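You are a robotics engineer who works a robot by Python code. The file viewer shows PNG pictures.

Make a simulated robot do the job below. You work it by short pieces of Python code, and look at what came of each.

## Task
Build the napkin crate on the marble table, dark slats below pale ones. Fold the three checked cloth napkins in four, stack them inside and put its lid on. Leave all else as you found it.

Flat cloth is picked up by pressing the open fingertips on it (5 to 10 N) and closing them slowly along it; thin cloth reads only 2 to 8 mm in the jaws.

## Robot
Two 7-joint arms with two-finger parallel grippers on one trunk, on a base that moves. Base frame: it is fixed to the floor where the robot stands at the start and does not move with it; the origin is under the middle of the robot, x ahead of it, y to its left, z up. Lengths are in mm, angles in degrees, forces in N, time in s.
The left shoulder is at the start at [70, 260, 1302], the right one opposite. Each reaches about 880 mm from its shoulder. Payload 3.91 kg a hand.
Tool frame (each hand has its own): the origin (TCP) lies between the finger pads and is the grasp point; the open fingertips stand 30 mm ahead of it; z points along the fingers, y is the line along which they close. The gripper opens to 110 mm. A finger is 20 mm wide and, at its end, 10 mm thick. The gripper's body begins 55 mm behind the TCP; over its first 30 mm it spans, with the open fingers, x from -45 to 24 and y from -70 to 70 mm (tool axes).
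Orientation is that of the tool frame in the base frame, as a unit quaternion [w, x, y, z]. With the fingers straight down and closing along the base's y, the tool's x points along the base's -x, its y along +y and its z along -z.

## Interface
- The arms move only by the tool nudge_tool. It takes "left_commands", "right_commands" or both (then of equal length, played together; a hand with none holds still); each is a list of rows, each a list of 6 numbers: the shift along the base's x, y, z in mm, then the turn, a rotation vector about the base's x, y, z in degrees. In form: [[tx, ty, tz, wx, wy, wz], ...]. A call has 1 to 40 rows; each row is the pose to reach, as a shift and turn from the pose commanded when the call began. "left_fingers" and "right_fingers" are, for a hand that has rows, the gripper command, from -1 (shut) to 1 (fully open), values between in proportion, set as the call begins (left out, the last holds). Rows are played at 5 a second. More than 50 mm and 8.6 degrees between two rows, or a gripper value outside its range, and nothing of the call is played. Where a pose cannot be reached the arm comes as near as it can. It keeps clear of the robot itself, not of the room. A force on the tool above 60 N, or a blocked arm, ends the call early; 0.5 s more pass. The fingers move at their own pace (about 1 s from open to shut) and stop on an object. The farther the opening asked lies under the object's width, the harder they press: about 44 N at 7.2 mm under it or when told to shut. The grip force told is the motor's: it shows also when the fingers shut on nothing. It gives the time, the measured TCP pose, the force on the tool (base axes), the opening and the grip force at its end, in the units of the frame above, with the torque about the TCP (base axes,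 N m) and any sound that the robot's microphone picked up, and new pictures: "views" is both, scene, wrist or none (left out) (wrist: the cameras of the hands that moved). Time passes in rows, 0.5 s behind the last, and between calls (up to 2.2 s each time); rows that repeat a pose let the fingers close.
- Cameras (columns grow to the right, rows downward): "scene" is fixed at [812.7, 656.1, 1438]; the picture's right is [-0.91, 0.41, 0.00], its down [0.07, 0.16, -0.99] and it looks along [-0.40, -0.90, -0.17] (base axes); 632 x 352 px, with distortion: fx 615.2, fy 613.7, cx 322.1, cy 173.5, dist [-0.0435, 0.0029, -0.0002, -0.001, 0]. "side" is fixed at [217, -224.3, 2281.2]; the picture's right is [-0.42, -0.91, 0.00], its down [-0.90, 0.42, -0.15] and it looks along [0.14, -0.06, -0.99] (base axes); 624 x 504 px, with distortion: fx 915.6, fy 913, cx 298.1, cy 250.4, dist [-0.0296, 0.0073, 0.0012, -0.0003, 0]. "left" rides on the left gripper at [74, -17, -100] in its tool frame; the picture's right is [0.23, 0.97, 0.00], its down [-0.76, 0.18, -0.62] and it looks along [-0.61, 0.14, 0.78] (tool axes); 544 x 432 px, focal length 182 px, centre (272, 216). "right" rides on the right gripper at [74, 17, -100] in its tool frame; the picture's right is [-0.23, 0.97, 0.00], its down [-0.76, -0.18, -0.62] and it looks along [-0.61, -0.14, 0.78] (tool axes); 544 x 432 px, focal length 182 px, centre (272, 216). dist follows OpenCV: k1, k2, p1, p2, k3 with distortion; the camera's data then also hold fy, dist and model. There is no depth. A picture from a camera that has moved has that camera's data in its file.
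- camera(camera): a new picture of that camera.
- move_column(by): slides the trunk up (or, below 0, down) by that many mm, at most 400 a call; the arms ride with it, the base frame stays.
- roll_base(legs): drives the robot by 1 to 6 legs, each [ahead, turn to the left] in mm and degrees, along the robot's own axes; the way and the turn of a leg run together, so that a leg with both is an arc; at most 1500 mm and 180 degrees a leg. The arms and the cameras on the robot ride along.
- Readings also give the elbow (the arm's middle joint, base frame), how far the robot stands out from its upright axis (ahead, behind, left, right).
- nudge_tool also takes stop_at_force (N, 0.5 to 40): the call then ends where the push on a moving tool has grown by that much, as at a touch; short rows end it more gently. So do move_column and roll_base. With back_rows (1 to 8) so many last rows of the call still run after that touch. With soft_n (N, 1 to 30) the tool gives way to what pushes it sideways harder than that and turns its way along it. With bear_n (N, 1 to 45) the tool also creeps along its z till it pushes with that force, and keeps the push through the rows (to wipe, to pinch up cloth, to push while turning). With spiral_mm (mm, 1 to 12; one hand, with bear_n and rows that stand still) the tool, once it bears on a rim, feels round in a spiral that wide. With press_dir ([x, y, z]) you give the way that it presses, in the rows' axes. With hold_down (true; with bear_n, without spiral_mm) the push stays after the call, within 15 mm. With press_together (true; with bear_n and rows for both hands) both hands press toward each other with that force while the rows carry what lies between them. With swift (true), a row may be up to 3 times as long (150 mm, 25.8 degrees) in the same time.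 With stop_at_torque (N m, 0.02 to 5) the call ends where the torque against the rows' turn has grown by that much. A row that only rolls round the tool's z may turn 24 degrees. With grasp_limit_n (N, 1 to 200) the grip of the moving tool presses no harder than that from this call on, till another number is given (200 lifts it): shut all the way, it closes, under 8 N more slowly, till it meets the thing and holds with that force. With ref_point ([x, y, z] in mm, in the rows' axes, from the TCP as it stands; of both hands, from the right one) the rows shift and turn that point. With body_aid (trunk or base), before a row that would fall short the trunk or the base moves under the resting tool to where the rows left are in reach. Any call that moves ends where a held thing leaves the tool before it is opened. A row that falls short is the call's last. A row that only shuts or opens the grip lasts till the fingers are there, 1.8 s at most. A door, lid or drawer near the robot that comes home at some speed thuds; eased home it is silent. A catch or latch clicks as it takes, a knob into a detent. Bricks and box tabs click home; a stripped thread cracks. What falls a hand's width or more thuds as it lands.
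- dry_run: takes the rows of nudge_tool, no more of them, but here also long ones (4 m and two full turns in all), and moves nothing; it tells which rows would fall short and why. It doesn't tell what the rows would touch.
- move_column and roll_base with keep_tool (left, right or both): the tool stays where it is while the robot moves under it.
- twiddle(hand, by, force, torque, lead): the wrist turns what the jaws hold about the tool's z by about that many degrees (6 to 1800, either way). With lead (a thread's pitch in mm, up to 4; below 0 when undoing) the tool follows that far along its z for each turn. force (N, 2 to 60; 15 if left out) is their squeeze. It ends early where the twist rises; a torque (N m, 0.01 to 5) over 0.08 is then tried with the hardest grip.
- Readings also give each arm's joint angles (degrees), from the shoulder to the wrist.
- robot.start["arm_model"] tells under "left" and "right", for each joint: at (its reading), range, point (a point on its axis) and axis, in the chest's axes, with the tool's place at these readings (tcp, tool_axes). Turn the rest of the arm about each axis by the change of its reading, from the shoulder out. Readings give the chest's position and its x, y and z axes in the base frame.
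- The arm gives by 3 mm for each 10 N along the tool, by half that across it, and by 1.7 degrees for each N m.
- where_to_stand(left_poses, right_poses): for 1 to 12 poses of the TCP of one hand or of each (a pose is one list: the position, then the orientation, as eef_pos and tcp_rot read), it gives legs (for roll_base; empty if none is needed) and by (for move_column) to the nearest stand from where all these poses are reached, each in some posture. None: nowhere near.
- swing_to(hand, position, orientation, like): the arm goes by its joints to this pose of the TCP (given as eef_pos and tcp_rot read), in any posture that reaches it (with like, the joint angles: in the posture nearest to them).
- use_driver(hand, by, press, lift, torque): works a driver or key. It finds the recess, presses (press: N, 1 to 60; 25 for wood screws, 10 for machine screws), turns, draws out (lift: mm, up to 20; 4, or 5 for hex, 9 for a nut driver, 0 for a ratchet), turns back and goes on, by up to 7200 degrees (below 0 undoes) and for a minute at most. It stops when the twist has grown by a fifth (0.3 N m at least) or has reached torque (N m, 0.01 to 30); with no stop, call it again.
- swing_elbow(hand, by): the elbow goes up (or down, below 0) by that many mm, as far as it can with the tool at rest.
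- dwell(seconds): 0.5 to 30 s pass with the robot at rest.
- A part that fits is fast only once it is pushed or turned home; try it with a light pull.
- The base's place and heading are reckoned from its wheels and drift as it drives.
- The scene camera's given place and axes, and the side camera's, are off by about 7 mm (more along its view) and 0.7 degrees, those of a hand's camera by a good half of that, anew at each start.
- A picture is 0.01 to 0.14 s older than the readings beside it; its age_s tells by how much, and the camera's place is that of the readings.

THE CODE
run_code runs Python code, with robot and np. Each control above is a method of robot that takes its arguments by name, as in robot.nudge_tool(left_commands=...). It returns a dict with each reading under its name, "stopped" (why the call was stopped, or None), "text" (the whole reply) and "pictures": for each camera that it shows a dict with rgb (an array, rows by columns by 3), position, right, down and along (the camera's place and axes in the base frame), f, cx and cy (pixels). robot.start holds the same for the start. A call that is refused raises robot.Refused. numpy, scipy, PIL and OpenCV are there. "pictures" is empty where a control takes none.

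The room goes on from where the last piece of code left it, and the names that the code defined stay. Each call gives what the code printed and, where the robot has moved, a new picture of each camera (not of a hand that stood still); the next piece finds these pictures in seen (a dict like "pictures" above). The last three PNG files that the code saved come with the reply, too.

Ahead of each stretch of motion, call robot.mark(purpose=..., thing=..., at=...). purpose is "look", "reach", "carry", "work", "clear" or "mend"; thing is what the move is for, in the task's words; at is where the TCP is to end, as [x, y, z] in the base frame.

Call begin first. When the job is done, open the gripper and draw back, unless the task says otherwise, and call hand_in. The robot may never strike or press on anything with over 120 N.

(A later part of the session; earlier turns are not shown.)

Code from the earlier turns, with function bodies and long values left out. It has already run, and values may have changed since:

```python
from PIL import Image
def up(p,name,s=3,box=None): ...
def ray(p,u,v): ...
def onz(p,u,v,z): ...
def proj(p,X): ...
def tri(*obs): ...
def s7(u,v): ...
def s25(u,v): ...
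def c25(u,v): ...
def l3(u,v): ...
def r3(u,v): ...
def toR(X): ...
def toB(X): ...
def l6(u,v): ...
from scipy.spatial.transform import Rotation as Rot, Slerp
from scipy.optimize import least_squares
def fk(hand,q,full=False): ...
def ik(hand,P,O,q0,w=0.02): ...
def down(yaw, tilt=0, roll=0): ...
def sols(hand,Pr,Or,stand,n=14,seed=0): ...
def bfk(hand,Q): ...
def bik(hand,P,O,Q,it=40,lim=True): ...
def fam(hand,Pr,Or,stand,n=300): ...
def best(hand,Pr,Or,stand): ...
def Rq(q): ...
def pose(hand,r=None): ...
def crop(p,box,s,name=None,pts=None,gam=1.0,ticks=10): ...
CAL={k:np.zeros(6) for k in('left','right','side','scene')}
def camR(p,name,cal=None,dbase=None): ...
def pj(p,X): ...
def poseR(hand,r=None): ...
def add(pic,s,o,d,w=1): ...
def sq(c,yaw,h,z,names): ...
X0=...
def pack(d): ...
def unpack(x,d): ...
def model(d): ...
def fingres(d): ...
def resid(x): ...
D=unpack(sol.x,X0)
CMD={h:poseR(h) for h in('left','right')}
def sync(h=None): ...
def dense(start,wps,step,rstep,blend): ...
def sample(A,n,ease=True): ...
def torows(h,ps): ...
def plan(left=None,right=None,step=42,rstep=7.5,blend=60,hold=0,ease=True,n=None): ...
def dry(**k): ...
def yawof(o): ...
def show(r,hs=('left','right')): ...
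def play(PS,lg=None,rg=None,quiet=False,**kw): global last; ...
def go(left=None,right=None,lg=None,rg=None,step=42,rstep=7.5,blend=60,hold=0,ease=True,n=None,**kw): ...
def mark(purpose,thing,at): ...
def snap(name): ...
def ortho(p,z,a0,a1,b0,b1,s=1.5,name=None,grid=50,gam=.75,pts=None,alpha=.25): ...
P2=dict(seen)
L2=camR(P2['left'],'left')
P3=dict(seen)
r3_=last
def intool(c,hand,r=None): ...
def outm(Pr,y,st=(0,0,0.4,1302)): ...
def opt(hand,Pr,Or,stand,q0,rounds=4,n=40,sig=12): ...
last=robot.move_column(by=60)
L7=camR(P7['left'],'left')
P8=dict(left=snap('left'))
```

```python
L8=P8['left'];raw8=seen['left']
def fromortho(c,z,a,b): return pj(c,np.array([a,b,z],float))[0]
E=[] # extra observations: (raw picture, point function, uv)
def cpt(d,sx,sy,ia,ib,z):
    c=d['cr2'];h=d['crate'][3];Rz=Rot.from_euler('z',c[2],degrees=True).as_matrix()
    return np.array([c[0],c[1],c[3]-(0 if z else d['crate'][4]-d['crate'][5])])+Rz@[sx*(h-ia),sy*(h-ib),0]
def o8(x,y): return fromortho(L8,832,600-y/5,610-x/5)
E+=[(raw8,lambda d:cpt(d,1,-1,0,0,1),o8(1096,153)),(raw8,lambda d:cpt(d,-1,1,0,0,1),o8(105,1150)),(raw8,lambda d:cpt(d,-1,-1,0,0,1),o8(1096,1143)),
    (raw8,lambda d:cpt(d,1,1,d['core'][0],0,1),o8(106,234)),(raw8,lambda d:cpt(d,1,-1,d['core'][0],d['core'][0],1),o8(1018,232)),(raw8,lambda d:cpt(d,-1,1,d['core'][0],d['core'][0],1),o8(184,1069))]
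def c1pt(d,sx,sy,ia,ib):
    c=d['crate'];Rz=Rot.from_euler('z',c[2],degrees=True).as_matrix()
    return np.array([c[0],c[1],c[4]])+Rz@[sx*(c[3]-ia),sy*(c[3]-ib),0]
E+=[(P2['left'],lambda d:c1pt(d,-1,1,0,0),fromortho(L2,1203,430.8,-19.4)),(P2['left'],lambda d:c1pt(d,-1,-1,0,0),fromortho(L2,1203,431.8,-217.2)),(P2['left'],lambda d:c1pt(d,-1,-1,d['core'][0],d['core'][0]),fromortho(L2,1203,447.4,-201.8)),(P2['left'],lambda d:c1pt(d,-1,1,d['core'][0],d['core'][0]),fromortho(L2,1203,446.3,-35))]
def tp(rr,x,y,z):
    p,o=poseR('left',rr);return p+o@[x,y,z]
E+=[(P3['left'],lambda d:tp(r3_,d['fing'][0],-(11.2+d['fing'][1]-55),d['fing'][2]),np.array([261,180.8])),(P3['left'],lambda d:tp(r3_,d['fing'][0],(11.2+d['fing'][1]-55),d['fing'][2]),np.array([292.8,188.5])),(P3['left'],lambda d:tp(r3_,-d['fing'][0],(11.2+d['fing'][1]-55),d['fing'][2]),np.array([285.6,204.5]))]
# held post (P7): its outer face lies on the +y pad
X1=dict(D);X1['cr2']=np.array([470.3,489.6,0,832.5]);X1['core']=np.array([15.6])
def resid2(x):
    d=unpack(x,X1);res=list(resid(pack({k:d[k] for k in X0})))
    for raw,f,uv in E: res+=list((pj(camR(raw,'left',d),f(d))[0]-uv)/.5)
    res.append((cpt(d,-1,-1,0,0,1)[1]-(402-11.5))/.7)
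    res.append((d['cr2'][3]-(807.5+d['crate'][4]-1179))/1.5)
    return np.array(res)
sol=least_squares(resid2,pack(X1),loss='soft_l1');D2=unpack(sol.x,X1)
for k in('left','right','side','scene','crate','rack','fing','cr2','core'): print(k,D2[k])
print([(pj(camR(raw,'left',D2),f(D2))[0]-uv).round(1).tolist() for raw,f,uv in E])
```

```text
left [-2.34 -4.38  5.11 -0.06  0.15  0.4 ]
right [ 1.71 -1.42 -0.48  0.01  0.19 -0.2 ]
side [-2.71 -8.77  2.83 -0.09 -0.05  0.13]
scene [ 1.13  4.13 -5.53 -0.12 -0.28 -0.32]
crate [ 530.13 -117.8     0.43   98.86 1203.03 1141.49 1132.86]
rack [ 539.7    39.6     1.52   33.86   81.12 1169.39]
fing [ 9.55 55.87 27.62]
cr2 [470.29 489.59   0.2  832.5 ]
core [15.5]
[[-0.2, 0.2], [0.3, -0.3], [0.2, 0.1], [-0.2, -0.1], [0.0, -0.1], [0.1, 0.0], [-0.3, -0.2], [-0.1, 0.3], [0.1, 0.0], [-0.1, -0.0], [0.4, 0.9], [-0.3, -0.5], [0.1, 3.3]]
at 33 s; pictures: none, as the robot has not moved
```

```python
for k in CAL: CAL[k]=D2[k].copy()
def slat(i):
    k=D2['rack'];return np.array([k[0],k[1],0])+Rot.from_euler('z',k[2],degrees=True).apply([0,(i-1)*k[3],0])
YR=180+D2['rack'][2];ZG=1184.5
def up_(p,z): return np.array([p[0],p[1],z])
s=slat(8);print(s)
w=[([495,425,1120],down(180)),([515,400,1240],down(180)),(up_(s,1240),down(YR)),(up_(s,1214),down(YR))]
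r=dry(left=w)
if 'every row' in r['text']:
    mark('reach','dark slat',up_(s,ZG))
    r=go(left=w,lg=24)
    L9=snap('left');r9=last
    ortho(L9,1169.4,440,650,150,320,6,'a.png',10,gam=.5,pts=[slat(i)+Rot.from_euler('z',1.52,degrees=True).apply([sx*81.1,sy*4,0]) for i in (5,6,7,8) for sx in(-1,1) for sy in (-1,1)],alpha=.12)
```

```text
[533.43 276.54   0.  ]
12 rows: every row is in reach
  > left joints allow a turn about the tool's z of: [150.0, -190.0]
left t=35.5 p=[ 533.8  277.6 1213. ] yaw=-178.5 zax=[-0.01  0.   -1.  ] F=[-0.1 -0.2  0.2] M=[ 0.03 -0.01  0.01] gap=23.8 gf=0.1
    q=[ 123   31 -124  100  -70   26  -23] el=[ 359.  434. 1535.] err=[ 0.3  1.1 -1. ]
at 36 s; pictures: scene, left, side, a.png
```

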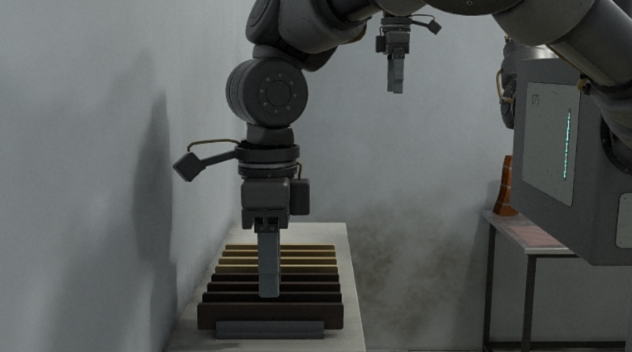

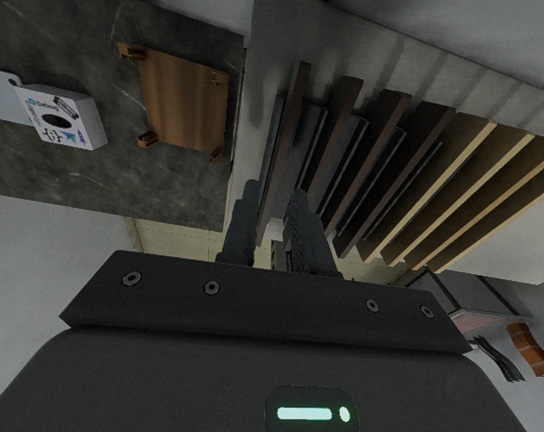

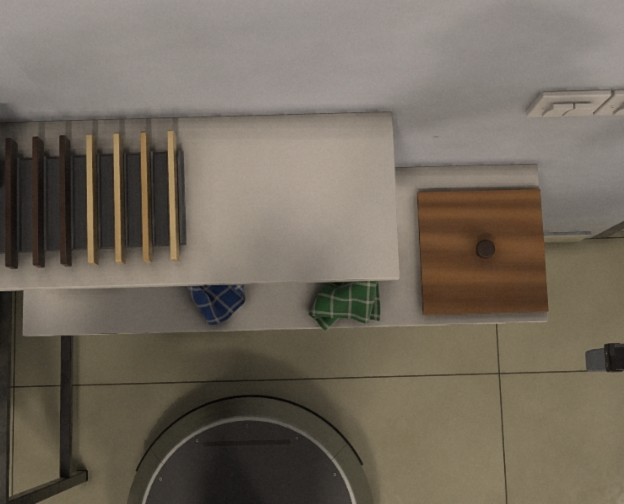

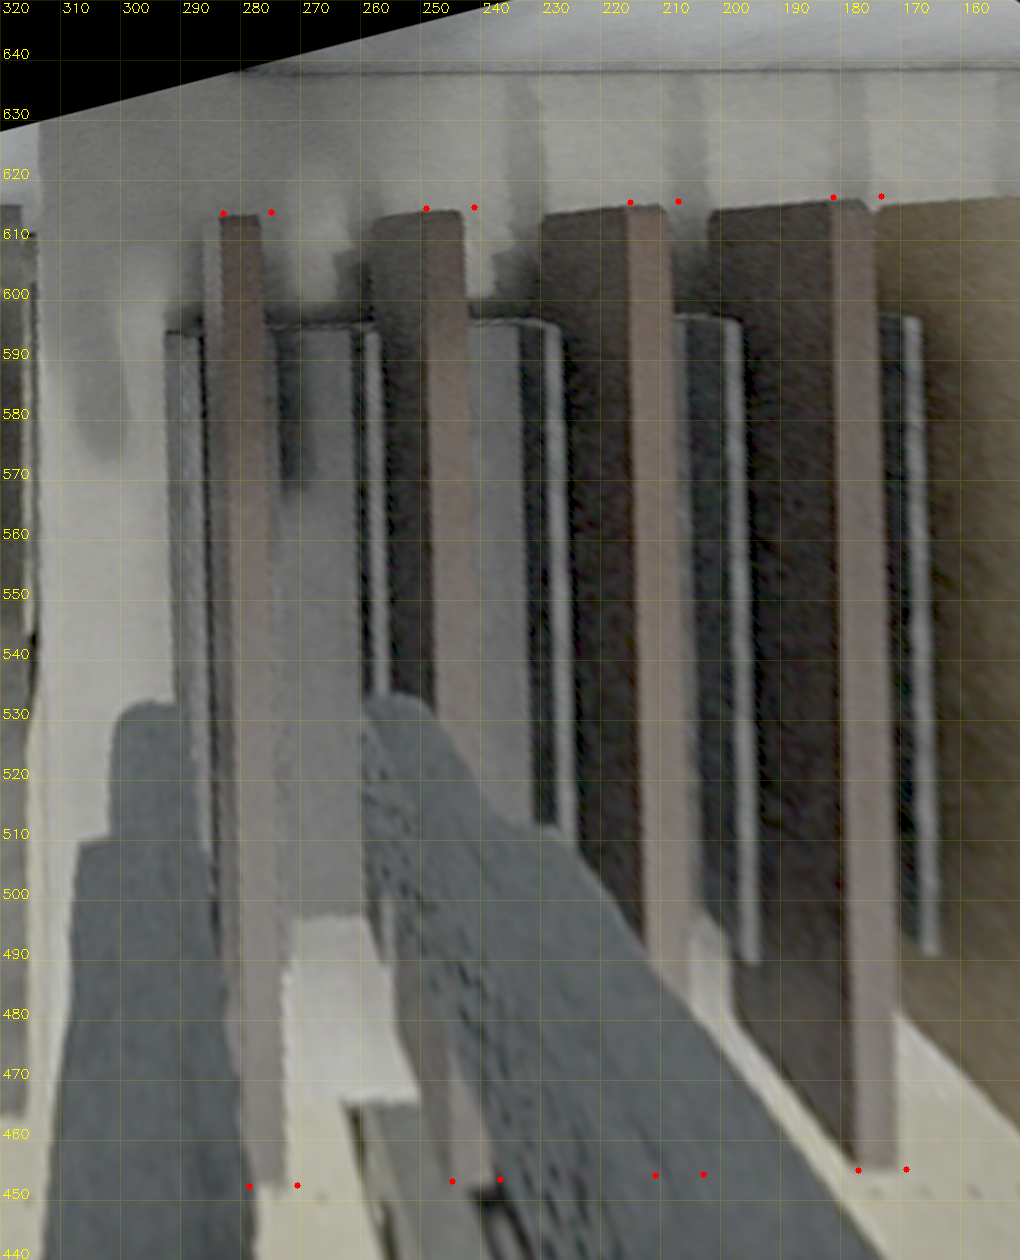

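```python
CR=np.array([470.3,489.6,0.2]);ZT=832.5
def side(nm,z):
    d=dict(left=(0,1),right=(0,-1),far=(1,0),near=(-1,0))[nm]
    p=np.array([CR[0],CR[1],z])+Rot.from_euler('z',CR[2],degrees=True).apply([91.1*d[0],91.1*d[1],0])
    return p,down((180 if d[0]==0 else 270)+CR[2])
go(left=[(up_(s,ZG+.7),down(YR))],step=15,quiet=True)
r=go(left=[CMD['left']],lg=0,n=1,grasp_limit_n=25)
if 4<r['left_finger_gap']<9:
    p,o=side('left',887);mark('carry','dark slat',up_(p,817))
    w=[(up_(s,1245),down(YR)),([520,410,1240],down(180)),([490,500,1050],down(180)),(up_(p,930),o),(p,o)]
    r=dry(left=w,blend=50)
    if 'every row' in r['text']: r=go(left=w,blend=50)
```

```text
> left joints allow a turn about the tool's z of: [150.0, -190.0]
left t=37.6 p=[ 533.8  277.6 1184.6] yaw=-178.5 zax=[-0.01  0.   -1.  ] F=[0.5 1.2 1.5] M=[0.01 0.02 0.  ] gap=5.9 gf=25.3
    q=[ 120   31 -124  101  -68   22  -23] el=[ 367.  436. 1517.] err=[ 0.4  1.  -0.6]
16 rows: every row is in reach
  > left joints allow a turn about the tool's z of: [110.0, -270.0]
left t=41.3 p=[470.  581.8 886.2] yaw=-179.6 zax=[-0.02  0.   -1.  ] F=[ 0.6  0.3 -0.1] M=[-0.03  0.09  0.  ] gap=5.9 gf=25.9
    q=[  79   56 -124   67  -49   10  -74] el=[ 291.  563. 1302.] err=[ 0.   1.1 -0.8]
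at 41 s; pictures: scene, left, side
```

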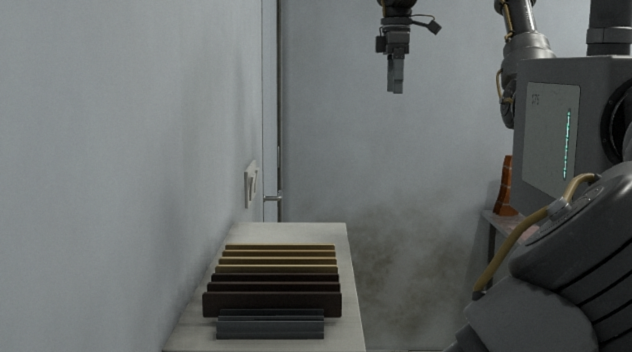

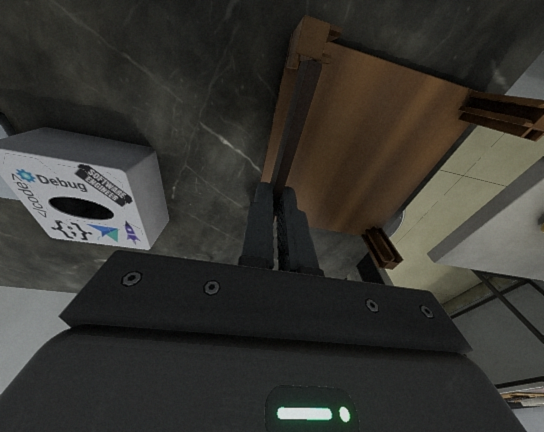

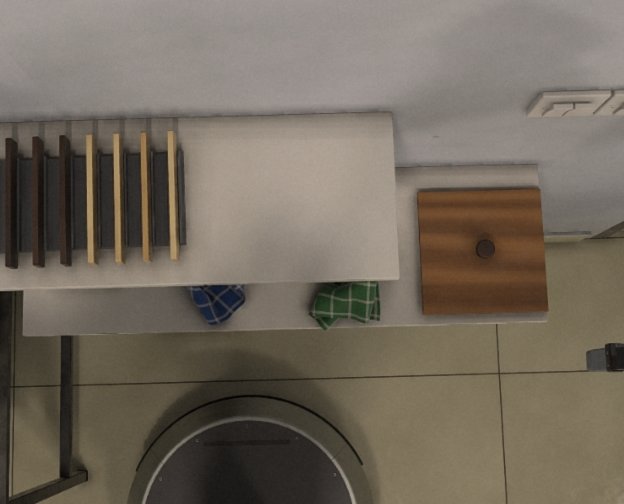

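```python
def tiltof(h='left'):
    p,o=poseR(h);return np.degrees(Rot.from_matrix(o@CMD[h][1].T).as_rotvec())
print(tiltof())
def cornerpts():
    Rz=Rot.from_euler('z',CR[2],degrees=True);h=98.86
    return [np.array([CR[0],CR[1],ZT])+Rz.apply([sx*(h-i),sy*(h-j),0]) for sx in(-1,1) for sy in(-1,1) for i in(0,15.5) for j in (0,15.5)]
def chk(name='a.png'):
    c=snap('left');p,o=poseR('left');e=p+o@[83,0,0]
    box=(e[0]-30,e[0]+30,e[1]-30,e[1]+30)
    top=[p+o@[81.1,y,15.2] for y in(-3.5,3.5)]
    a=ortho(c,ZT,*box,12,None,10,gam=.45,pts=cornerpts(),alpha=.12);b=ortho(c,top[0][2],*box,12,None,10,gam=.45,pts=top,alpha=.12)
    Image.fromarray(np.hstack([a,b])).save(name);print('slat top end',top,'bottom ends',p+o@[82,0,46],p+o@[-82,0,46]);return c
L10=chk()
```

```text
[0.14 0.97 0.25]
slat top end [array([550.79, 586.  , 869.64]), array([550.85, 579.  , 869.62])] bottom ends [551.2  582.58 838.82] [387.23 581.3  841.59]
at 41 s; pictures: a.png
```

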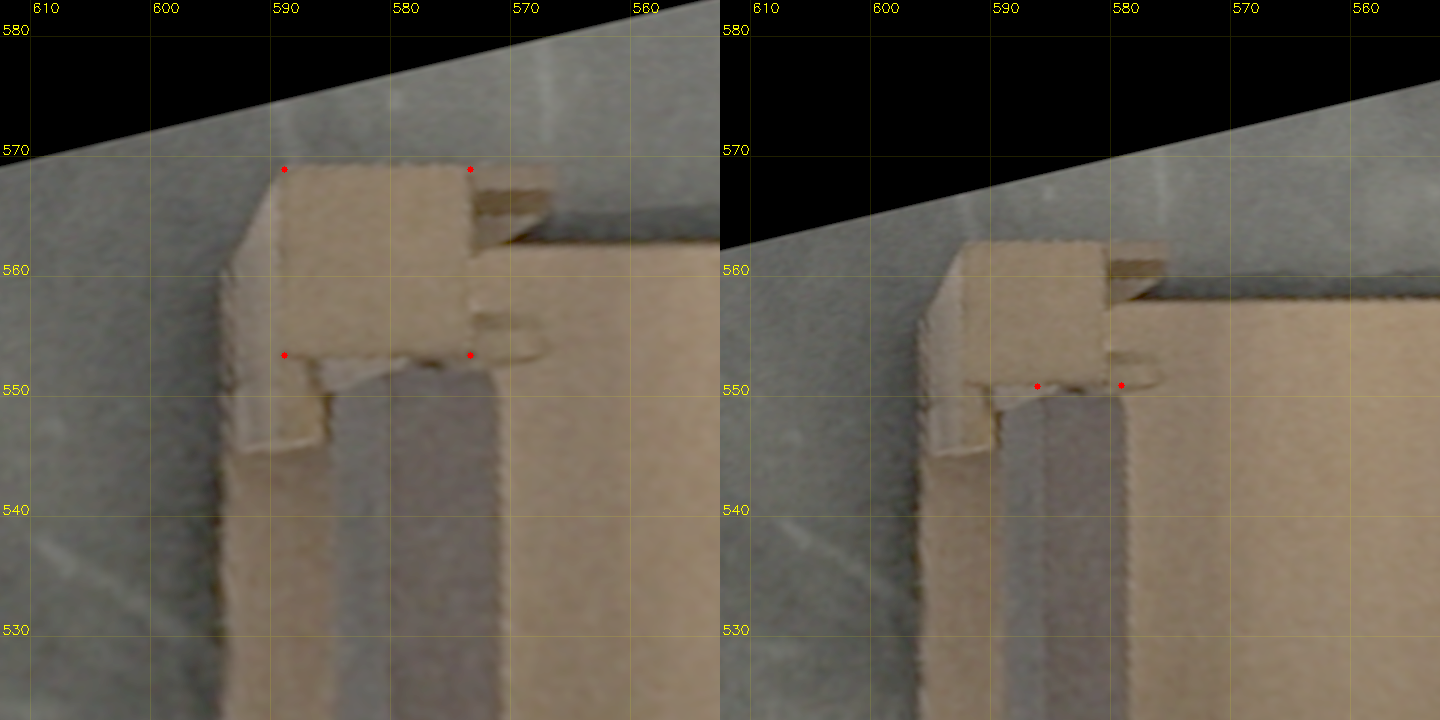

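```python
def corr(p,o,h='left',k=1.0):
    pm,om=poseR(h);pc,oc=CMD[h]
    return np.array(p,float)-k*(pm-pc),Rot.from_rotvec(-k*Rot.from_matrix(om@oc.T).as_rotvec()).as_matrix()@o
p,o=side('left',880);p[0]+=.6;o=Rot.from_euler('y',.5,degrees=True).as_matrix()@o
pc,oc=corr(p,o)
r=go(left=[(pc,oc),(up_(pc,815),oc)],step=5,blend=0,ease=False,stop_at_force=6)
```

```text
STOPPED: stopped in row 15 (left hand): the force on the tool changed by as much as was asked; the commanded pose now lies on the row's line, as far along as the tool got
  > left joints allow a turn about the tool's z of: [110.0, -360.0]
  > stopped in row 15 (left hand): the force on the tool changed by as much as was asked; the commanded pose now lies on the row's line, as far along as the tool got
left t=45.1 p=[471.  580.6 817.7] yaw=179.9 zax=[-0.01  0.   -1.  ] F=[0.7 0.6 1. ] M=[-0.02  0.14  0.05] gap=5.9 gf=25.4
    q=[  68   50 -123   55  -41   13  -75] el=[ 305.  534. 1249.] err=[0.4 1.  2.7]
at 45 s; pictures: scene, left, side
```

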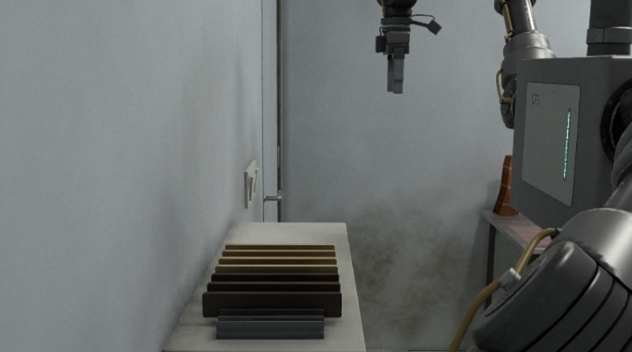

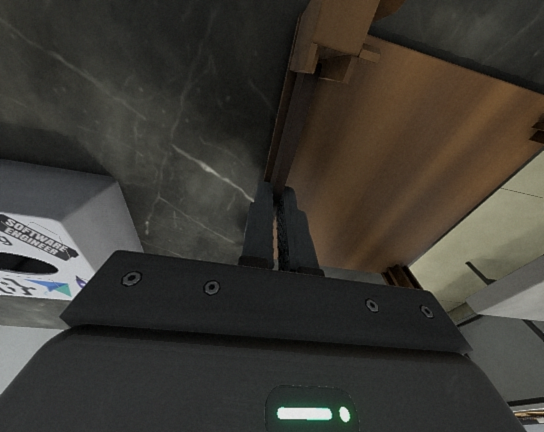

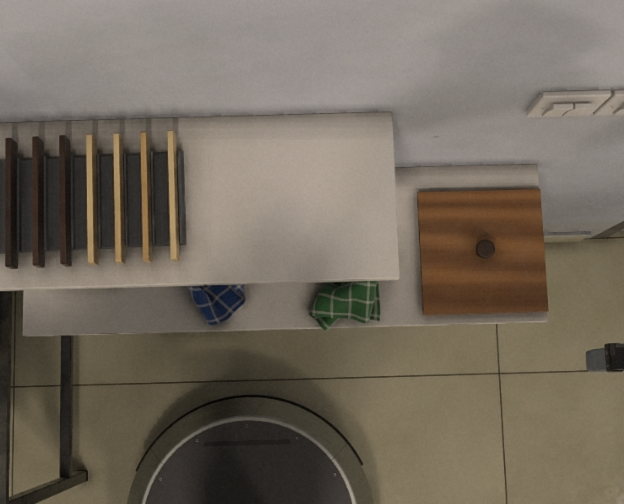

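```python
def fetch(i,colour,nm,prevcolour):
    s=slat(i);p0,o0=CMD['left']
    mark('clear',prevcolour+' slat',up_(p0,900))
    go(left=[CMD['left']],lg=24,n=1,quiet=True)
    mark('reach',colour+' slat',up_(s,ZG))
    y0=yawof(o0)%360;ym=(y0+180)/2
    w=[(up_(p0,925),o0),([min(max(p0[0],470),520),max(min(p0[1],500),425),1060],down(ym)),([515,420,1240],down(180)),(up_(s,1240),down(YR)),(up_(s,ZG+.7),down(YR))]
    PS=plan(left=w,blend=45);r=robot.dry_run(left_commands=torows('left',PS['left']))
    if 'every row' not in r['text']: print(r['text']);return
    r=play(PS)
    if r['stopped']: return
    r=go(left=[CMD['left']],lg=0,n=1,grasp_limit_n=25)
    if not 4<r['left_finger_gap']<9: return
    return carry_slat(i,colour,nm)
def carry_slat(i,colour,nm):
    s=slat(i);p,o=side(nm,887);mark('carry',colour+' slat',up_(p,817 if colour=='dark' else 848))
    y1=yawof(o)%360;o=Rot.from_euler('y',-.4,degrees=True).as_matrix()@o
    pm=p+[0.5 if nm in('left','right') else 0,-1.0,.8]
    if y1<200: mid=[([515,425,1240],down(180)),([490,max(min(p[1],500),425),1050],down(180))]
    else: mid=[([515,430,1240],down(185)),([min(max(p[0],450),520),480,1080],down(240))]
    w=[(up_(s,1250),down(YR))]+mid+[(up_(pm,930),o),(pm,o)]
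    PS=plan(left=w,blend=45);r=robot.dry_run(left_commands=torows('left',PS['left']))
    if 'every row' not in r['text']: print(r['text']);return
    r=play(PS);print('tilt',tiltof(),'target',side(nm,887)[0])
    return chk()
L11=fetch(7,'dark','far','dark')
```

```text
> left joints allow a turn about the tool's z of: [160.0, -190.0]
left t=50.4 p=[ 534.2  242.2 1185.3] yaw=-178.5 zax=[ 0. -0. -1.] F=[0.5 0.1 0. ] M=[-0.02  0.07  0.  ] gap=23.8 gf=0.0
    q=[ 118   28 -120  102  -69   21  -18] el=[ 379.  418. 1513.] err=[-0.2 -0.5  0.1]
  > left joints allow a turn about the tool's z of: [160.0, -190.0]
left t=52.0 p=[ 534.1  242.8 1185.4] yaw=-178.4 zax=[ 0. -0. -1.] F=[0.4 0.6 0. ] M=[-0.02  0.08  0.02] gap=5.9 gf=27.0
    q=[ 118   28 -120  102  -69   21  -18] el=[ 379.  418. 1513.] err=[-0.2  0.1  0.2]
  > left joints allow a turn about the tool's z of: [210.0, -170.0]
left t=56.6 p=[560.6 488.4 887.3] yaw=-89.8 zax=[ 0.01 -0.   -1.  ] F=[0.5 0.7 0. ] M=[-0.1   0.07  0.01] gap=5.9 gf=26.6
    q=[  79   41 -121   58  -51   11   24] el=[ 359.  493. 1287.] err=[-0.8 -0.5 -0.5]
tilt [-0.08 -0.36 -0.02] target [561.4  489.92 887.  ]
slat top end [array([557.09, 569.46, 871.93]), array([564.09, 569.49, 872.03])] bottom ends [561.   570.33 841.18] [561.51 406.33 841.43]
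at 57 s; pictures: scene, left, side, a.png
```

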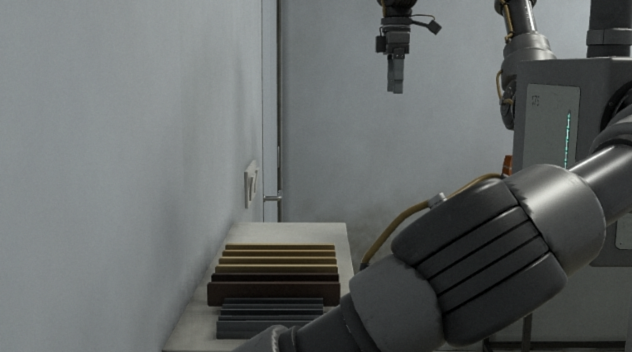

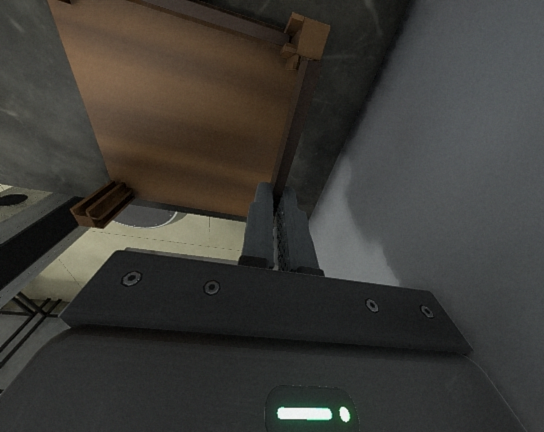

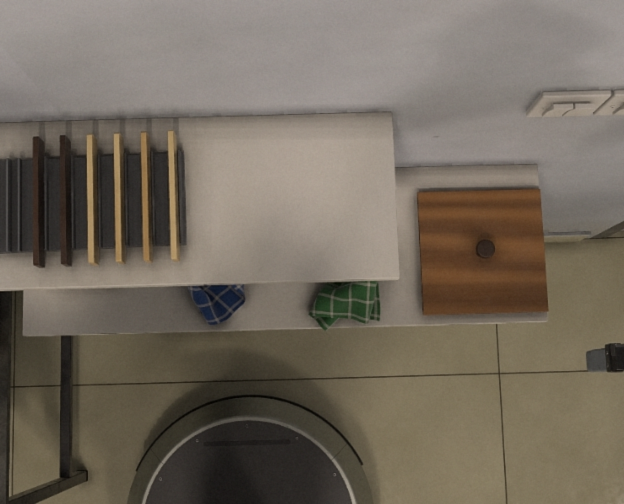

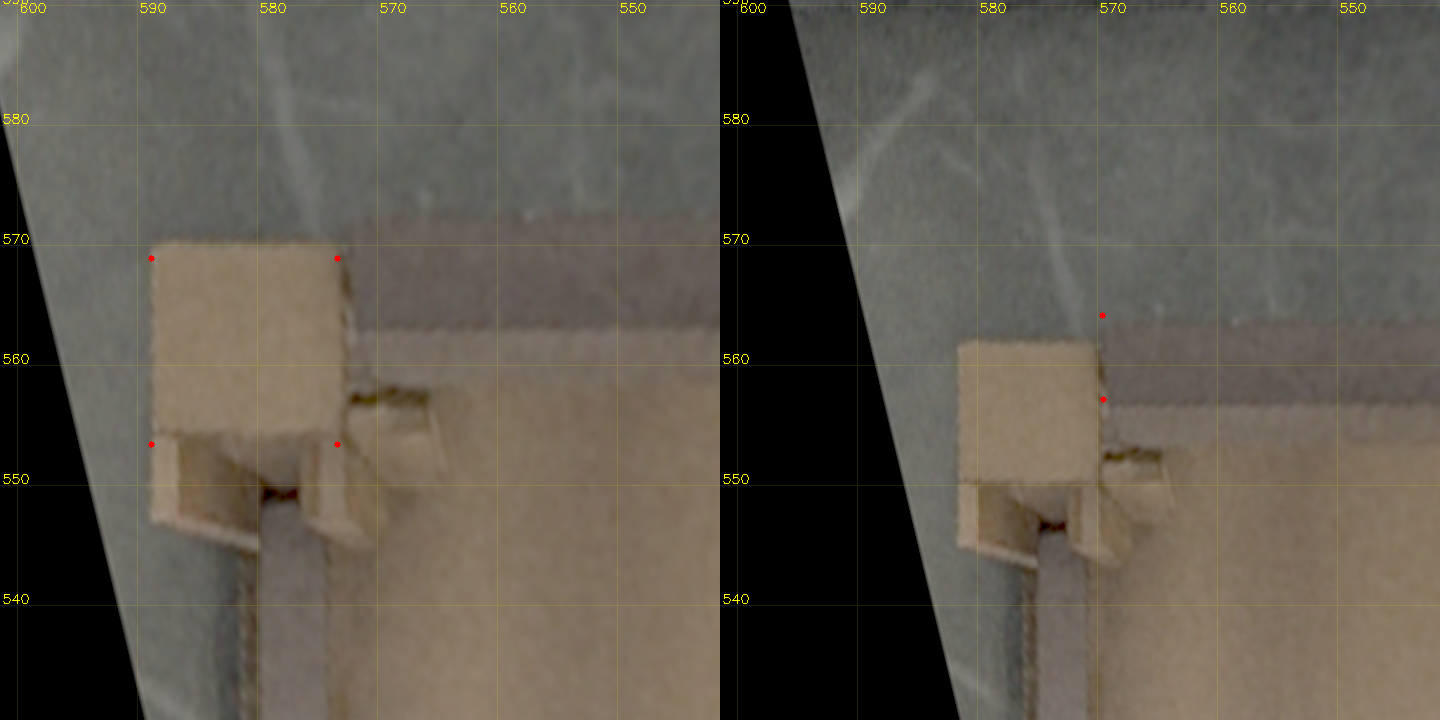

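```python
def insert(da,db,zend,nm):
    pm,om=poseR('left');o=side(nm,0)[1]
    pc,oc=corr(pm+[da,db,-5],o)
    r=go(left=[(pc,oc),(up_(pc,zend-2.5),oc)],step=5,blend=0,ease=False,stop_at_force=6)
    z=poseR('left')[0][2];print('seated z',z,'expected',zend);return abs(z-zend)<2.2
if insert(1.5,1.4,817.7,'far'): L12=fetch(6,'dark','right','dark')
```

```text
> left joints allow a turn about the tool's z of: [210.0, -210.0]
left t=60.1 p=[562.7 490.3 817.6] yaw=-89.8 zax=[ 0.    0.01 -1.  ] F=[0.2 1.3 5. ] M=[-0.05  0.02  0.  ] gap=5.9 gf=27.4
    q=[  69   32 -123   39  -46   19   20] el=[ 371.  444. 1224.] err=[-0.2  0.   2.4]
seated z 817.6 expected 817.7
  > left joints allow a turn about the tool's z of: [160.0, -190.0]
left t=66.2 p=[ 534.9  208.5 1184.8] yaw=-178.2 zax=[ 0. -0. -1.] F=[0.7 0.4 0.5] M=[-0.06  0.08  0.  ] gap=23.8 gf=0.1
    q=[ 118   24 -120  101  -67   22  -14] el=[ 388.  391. 1518.] err=[-0.3 -0.4 -0.4]
  > left joints allow a turn about the tool's z of: [160.0, -190.0]
left t=67.9 p=[ 535.3  208.6 1184.8] yaw=-178.2 zax=[ 0. -0. -1.] F=[0.3 0.1 0.3] M=[-0.02  0.05  0.  ] gap=5.9 gf=26.9
    q=[ 118   24 -120  101  -67   22  -14] el=[ 388.  391. 1518.] err=[ 0.  -0.2 -0.4]
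  > left joints allow a turn about the tool's z of: [130.0, -230.0]
left t=71.9 p=[470.8 397.4 887.6] yaw=-179.7 zax=[ 0.01 -0.   -1.  ] F=[0.2 0.3 0. ] M=[-0.04  0.02  0.  ] gap=5.9 gf=27.1
    q=[  80   47 -121   92  -52   -8  -46] el=[ 335.  524. 1300.] err=[-0.3 -0.1 -0.2]
tilt [-0.15  0.02  0.13] target [470.62 398.5  887.  ]
slat top end [array([551.96, 401.3 , 872.93]), array([552.  , 394.3 , 872.95])] bottom ends [553.08 397.73 842.15] [389.09 396.77 841.05]
at 72 s; pictures: scene, left, side, a.png
```

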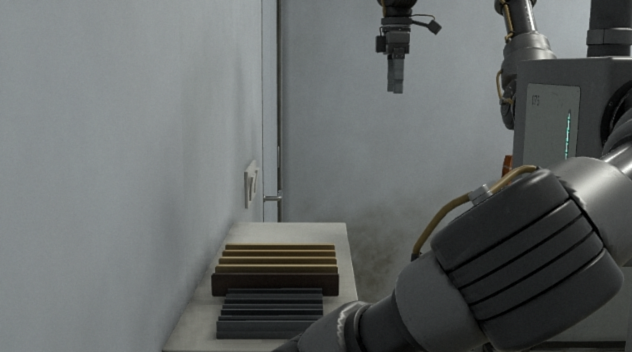

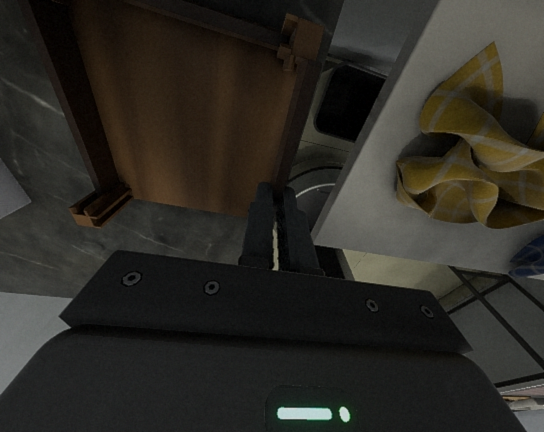

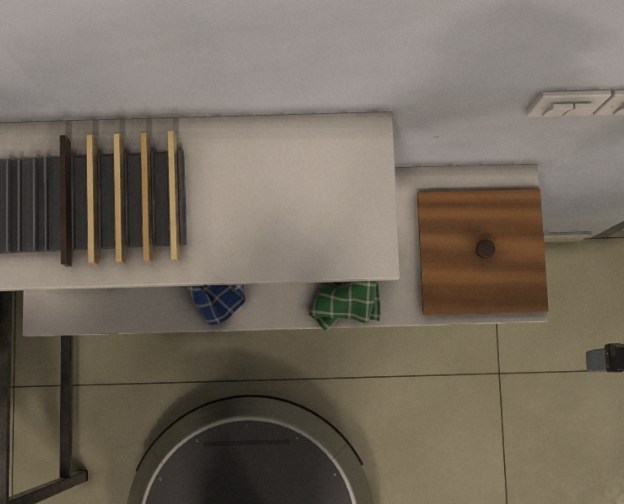

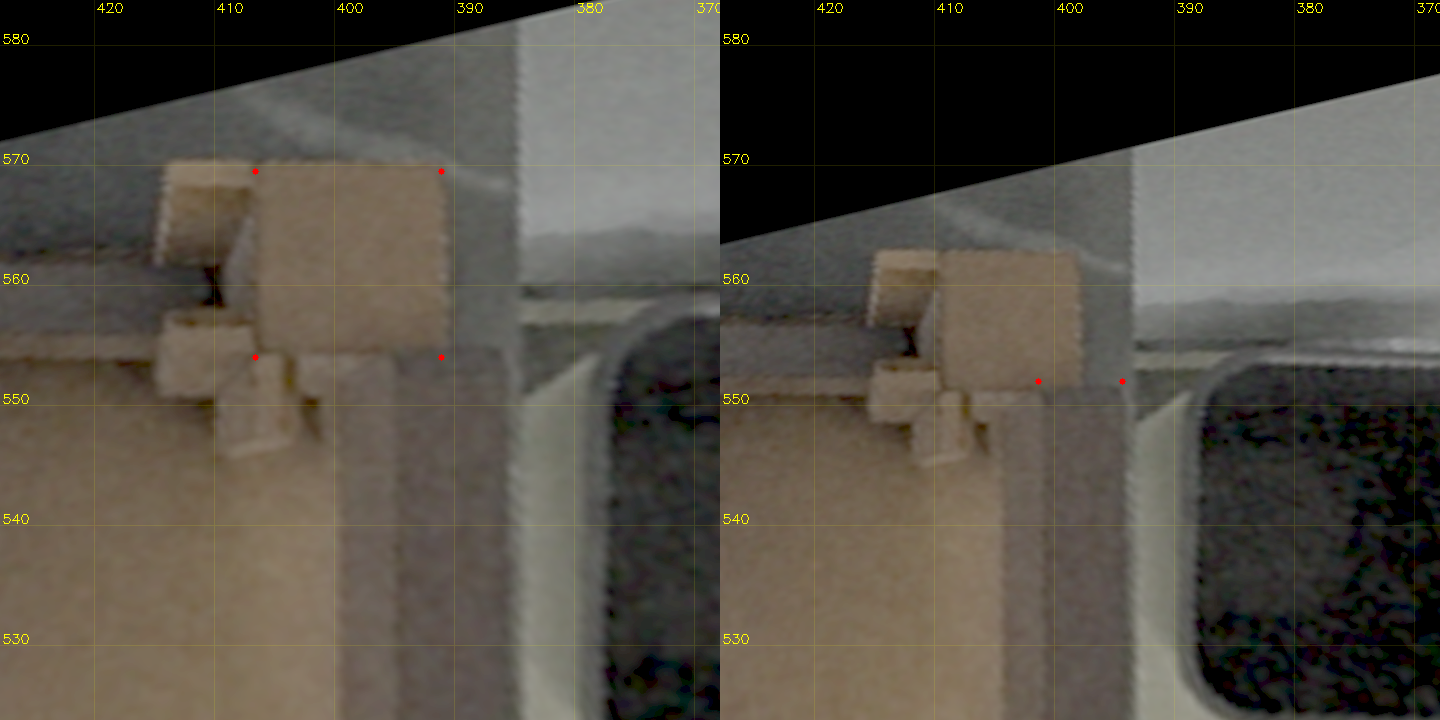

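```python
CR[0]=470.8
if insert(0.6,1.2,817.5,'right'): L13=fetch(5,'dark','near','dark')
```

```text
STOPPED: stopped in row 15 (left hand): the force on the tool changed by as much as was asked; the commanded pose now lies on the row's line, as far along as the tool got
  > left joints allow a turn about the tool's z of: [130.0, -250.0]
  > stopped in row 15 (left hand): the force on the tool changed by as much as was asked; the commanded pose now lies on the row's line, as far along as the tool got
left t=75.7 p=[471.4 398.2 817.7] yaw=-179.7 zax=[ 0. -0. -1.] F=[0.6 0.3 0.5] M=[0.01 0.04 0.  ] gap=5.9 gf=26.8
    q=[  72   43 -121   80  -45   -7  -51] el=[ 342.  499. 1252.] err=[-0.3 -0.5  2.7]
seated z 817.7 expected 817.5
  > left joints allow a turn about the tool's z of: [170.0, -180.0]
left t=80.5 p=[ 536.3  175.  1184.7] yaw=-178.6 zax=[ 0.  0. -1.] F=[0.5 0.2 0.4] M=[-0.04  0.07  0.  ] gap=23.8 gf=0.0
    q=[ 117   20 -118   99  -68   22  -11] el=[ 399.  364. 1516.] err=[ 0.2  0.  -0.5]
  > left joints allow a turn about the tool's z of: [170.0, -180.0]
left t=82.2 p=[ 535.9  175.  1184.9] yaw=-178.6 zax=[ 0.  0. -1.] F=[-0.1 -0.   0.7] M=[-0.03  0.02  0.  ] gap=5.9 gf=27.1
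    q=[ 118   19 -119  100  -67   23  -11] el=[ 398.  362. 1519.] err=[-0.2 -0.  -0.3]
  > left joints allow a turn about the tool's z of: [210.0, -140.0]
left t=87.2 p=[379.2 488.4 887.7] yaw=-90.1 zax=[ 0.01  0.   -1.  ] F=[0.2 0.4 0.2] M=[-0.05  0.02  0.  ] gap=5.9 gf=27.2
    q=[  79   66 -122  101  -49  -13   32] el=[ 239.  595. 1309.] err=[-0.5  0.1 -0.1]
tilt [ 0.17  0.02 -0.34] target [379.7  489.28 887.  ]
slat top end [array([376.02, 569.57, 872.71]), array([383.02, 569.55, 872.76])] bottom ends [379.72 570.55 841.94] [379.32 406.55 841.47]
at 87 s; pictures: scene, left, side, a.png
```

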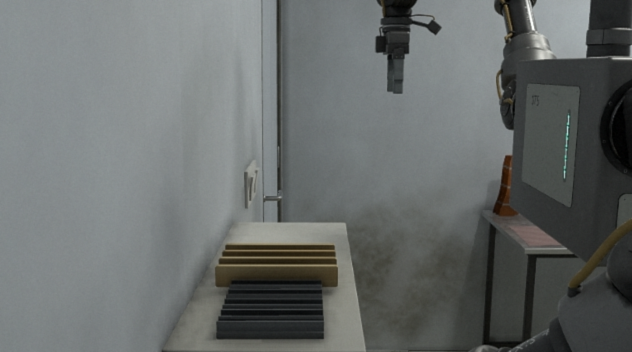

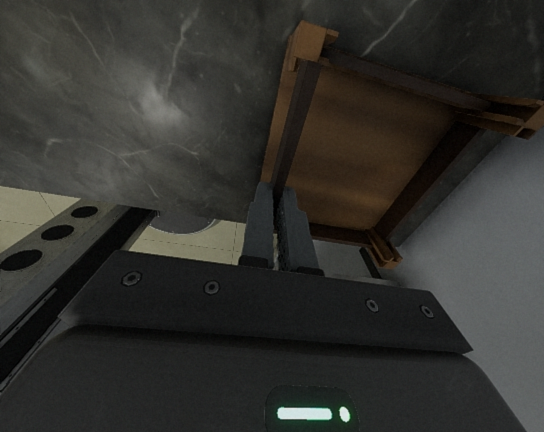

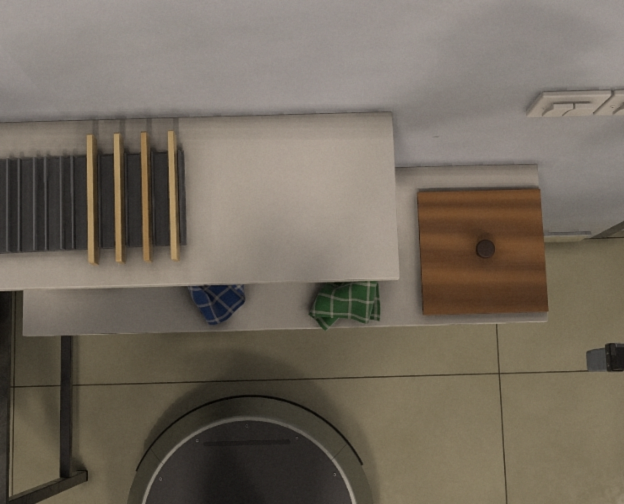

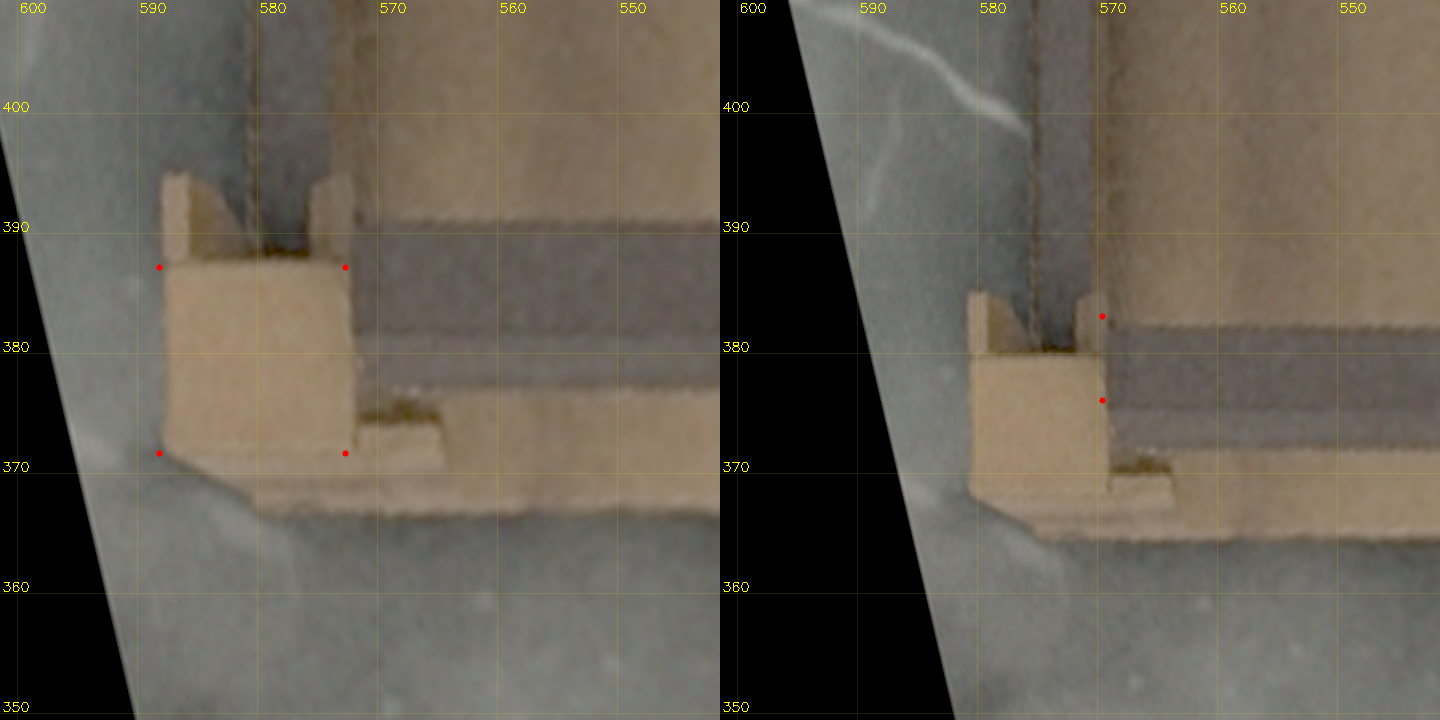

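```python
if insert(0.9,0.9,817.5,'near'): L14=fetch(4,'pale','left','dark')
```

```text
STOPPED: stopped in row 15 (left hand): the force on the tool changed by as much as was asked; the commanded pose now lies on the row's line, as far along as the tool got
  > left joints allow a turn about the tool's z of: [210.0, -150.0]
  > stopped in row 15 (left hand): the force on the tool changed by as much as was asked; the commanded pose now lies on the row's line, as far along as the tool got
left t=91.0 p=[381.2 489.7 817.8] yaw=-89.6 zax=[-0.   -0.01 -1.  ] F=[0.6 0.5 0.3] M=[0.01 0.06 0.  ] gap=5.9 gf=26.5
    q=[  69   59 -123   90  -38  -10   29] el=[ 261.  574. 1268.] err=[0.6 0.5 2.8]
seated z 817.8 expected 817.5
  > left joints allow a turn about the tool's z of: [170.0, -180.0]
left t=97.0 p=[ 536.3  140.3 1185.3] yaw=-178.6 zax=[ 0.01 -0.   -1.  ] F=[0.3 0.7 0.2] M=[-0.09  0.04  0.  ] gap=23.8 gf=0.1
    q=[ 117   15 -117   97  -67   23   -8] el=[ 406.  336. 1517.] err=[-0.7 -0.8  0.1]
  > left joints allow a turn about the tool's z of: [170.0, -180.0]
left t=98.7 p=[ 536.   140.6 1184.8] yaw=-178.6 zax=[ 0.01  0.   -1.  ] F=[0.5 1.1 0.1] M=[-0.08  0.05  0.01] gap=5.9 gf=26.9
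    q=[ 117   15 -117   98  -67   23   -8] el=[ 407.  335. 1517.] err=[-1.  -0.5 -0.4]
  > left joints allow a turn about the tool's z of: [110.0, -270.0]
left t=103.4 p=[470.3 579.6 887.6] yaw=-179.7 zax=[ 0.01 -0.   -1.  ] F=[0.3 0.6 0. ] M=[-0.08  0.04  0.01] gap=5.9 gf=27.1
    q=[  79   58 -123   69  -48    8  -73] el=[ 284.  567. 1303.] err=[-0.6 -0.1 -0.2]
tilt [-0.22 -0.23  0.11] target [470.48 580.7  887.  ]
slat top end [array([551.58, 583.46, 873.28]), array([551.62, 576.46, 873.31])] bottom ends [552.84 579.85 842.51] [388.85 578.95 840.7 ]
at 103 s; pictures: scene, left, side, a.png
```

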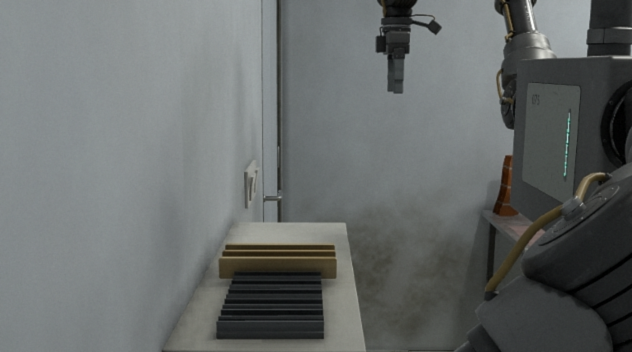

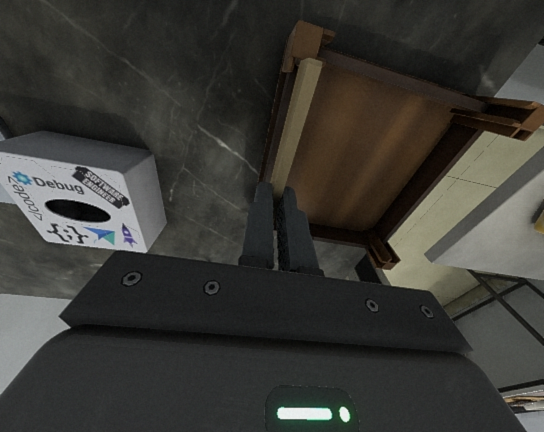

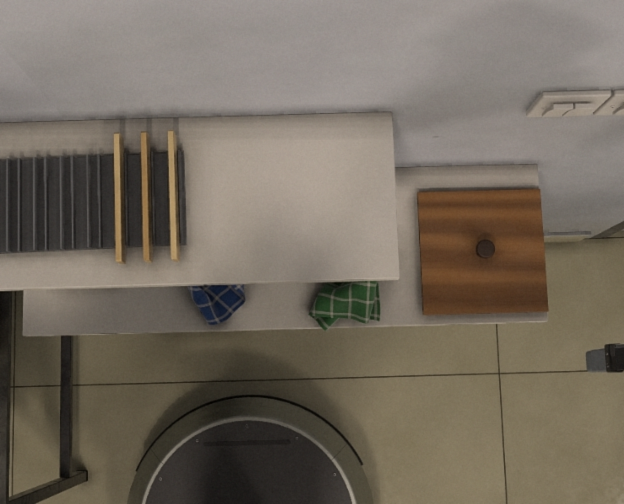

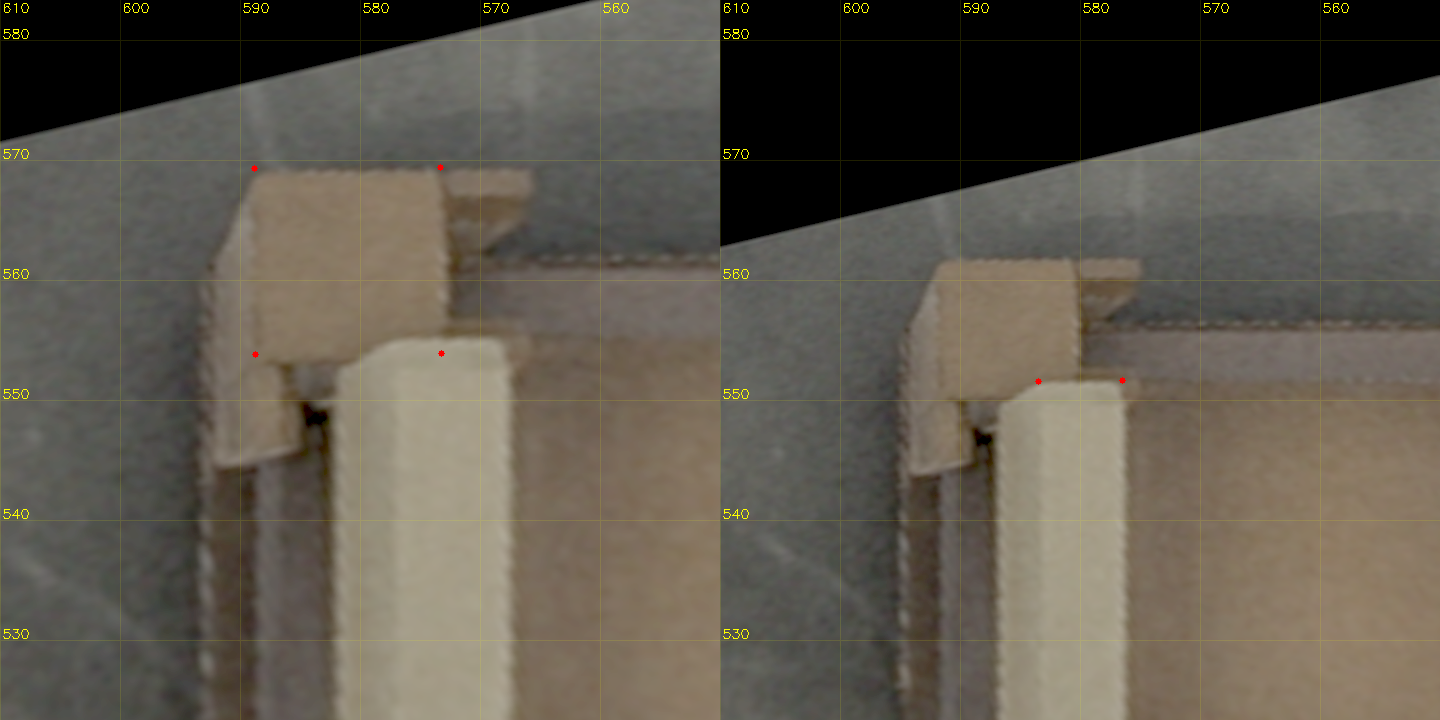

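```python
if insert(-0.1,1.1,848.0,'left'): L15=fetch(3,'pale','far','pale')
```

```text
STOPPED: stopped in row 9 (left hand): the force on the tool changed by as much as was asked; the commanded pose now lies on the row's line, as far along as the tool got
  > left joints allow a turn about the tool's z of: [110.0, -280.0]
  > stopped in row 9 (left hand): the force on the tool changed by as much as was asked; the commanded pose now lies on the row's line, as far along as the tool got
left t=106.0 p=[470.6 580.5 847.8] yaw=179.9 zax=[ 0.    0.01 -1.  ] F=[0.2 0.8 1.3] M=[-0.07 -0.02  0.03] gap=5.9 gf=26.4
    q=[  73   54 -123   62  -43   10  -74] el=[ 295.  552. 1275.] err=[-0.3 -0.3  2.3]
seated z 847.8 expected 848.0
  > left joints allow a turn about the tool's z of: [180.0, -180.0]
left t=111.3 p=[ 537.   107.  1184.6] yaw=-178.5 zax=[-0. -0. -1.] F=[0.2 0.4 0.1] M=[-0.06  0.03  0.  ] gap=23.8 gf=0.1
    q=[ 115   11 -115   94  -68   23   -7] el=[ 414.  308. 1512.] err=[-0.9 -0.3 -0.6]
  > left joints allow a turn about the tool's z of: [180.0, -180.0]
left t=113.0 p=[ 537.6  107.1 1184.8] yaw=-178.5 zax=[-0. -0. -1.] F=[0.2 0.5 0.3] M=[-0.03  0.03  0.  ] gap=5.9 gf=26.9
    q=[ 115   11 -115   94  -68   23   -7] el=[ 414.  308. 1512.] err=[-0.3 -0.2 -0.4]
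  > left joints allow a turn about the tool's z of: [210.0, -170.0]
left t=118.3 p=[561.7 488.8 887.5] yaw=-89.7 zax=[ 0.01 -0.   -1.  ] F=[ 0.6  0.5 -0.1] M=[-0.05  0.06  0.  ] gap=5.9 gf=26.8
    q=[  79   41 -121   57  -52   12   23] el=[ 362.  489. 1286.] err=[-0.2 -0.2 -0.3]
tilt [-0.25  0.02  0.07] target [561.9  489.92 887.  ]
slat top end [array([557.9 , 569.77, 871.92]), array([564.9 , 569.81, 871.97])] bottom ends [561.61 570.56 841.14] [562.38 406.56 841.86]
at 118 s; pictures: scene, left, side, a.png
```

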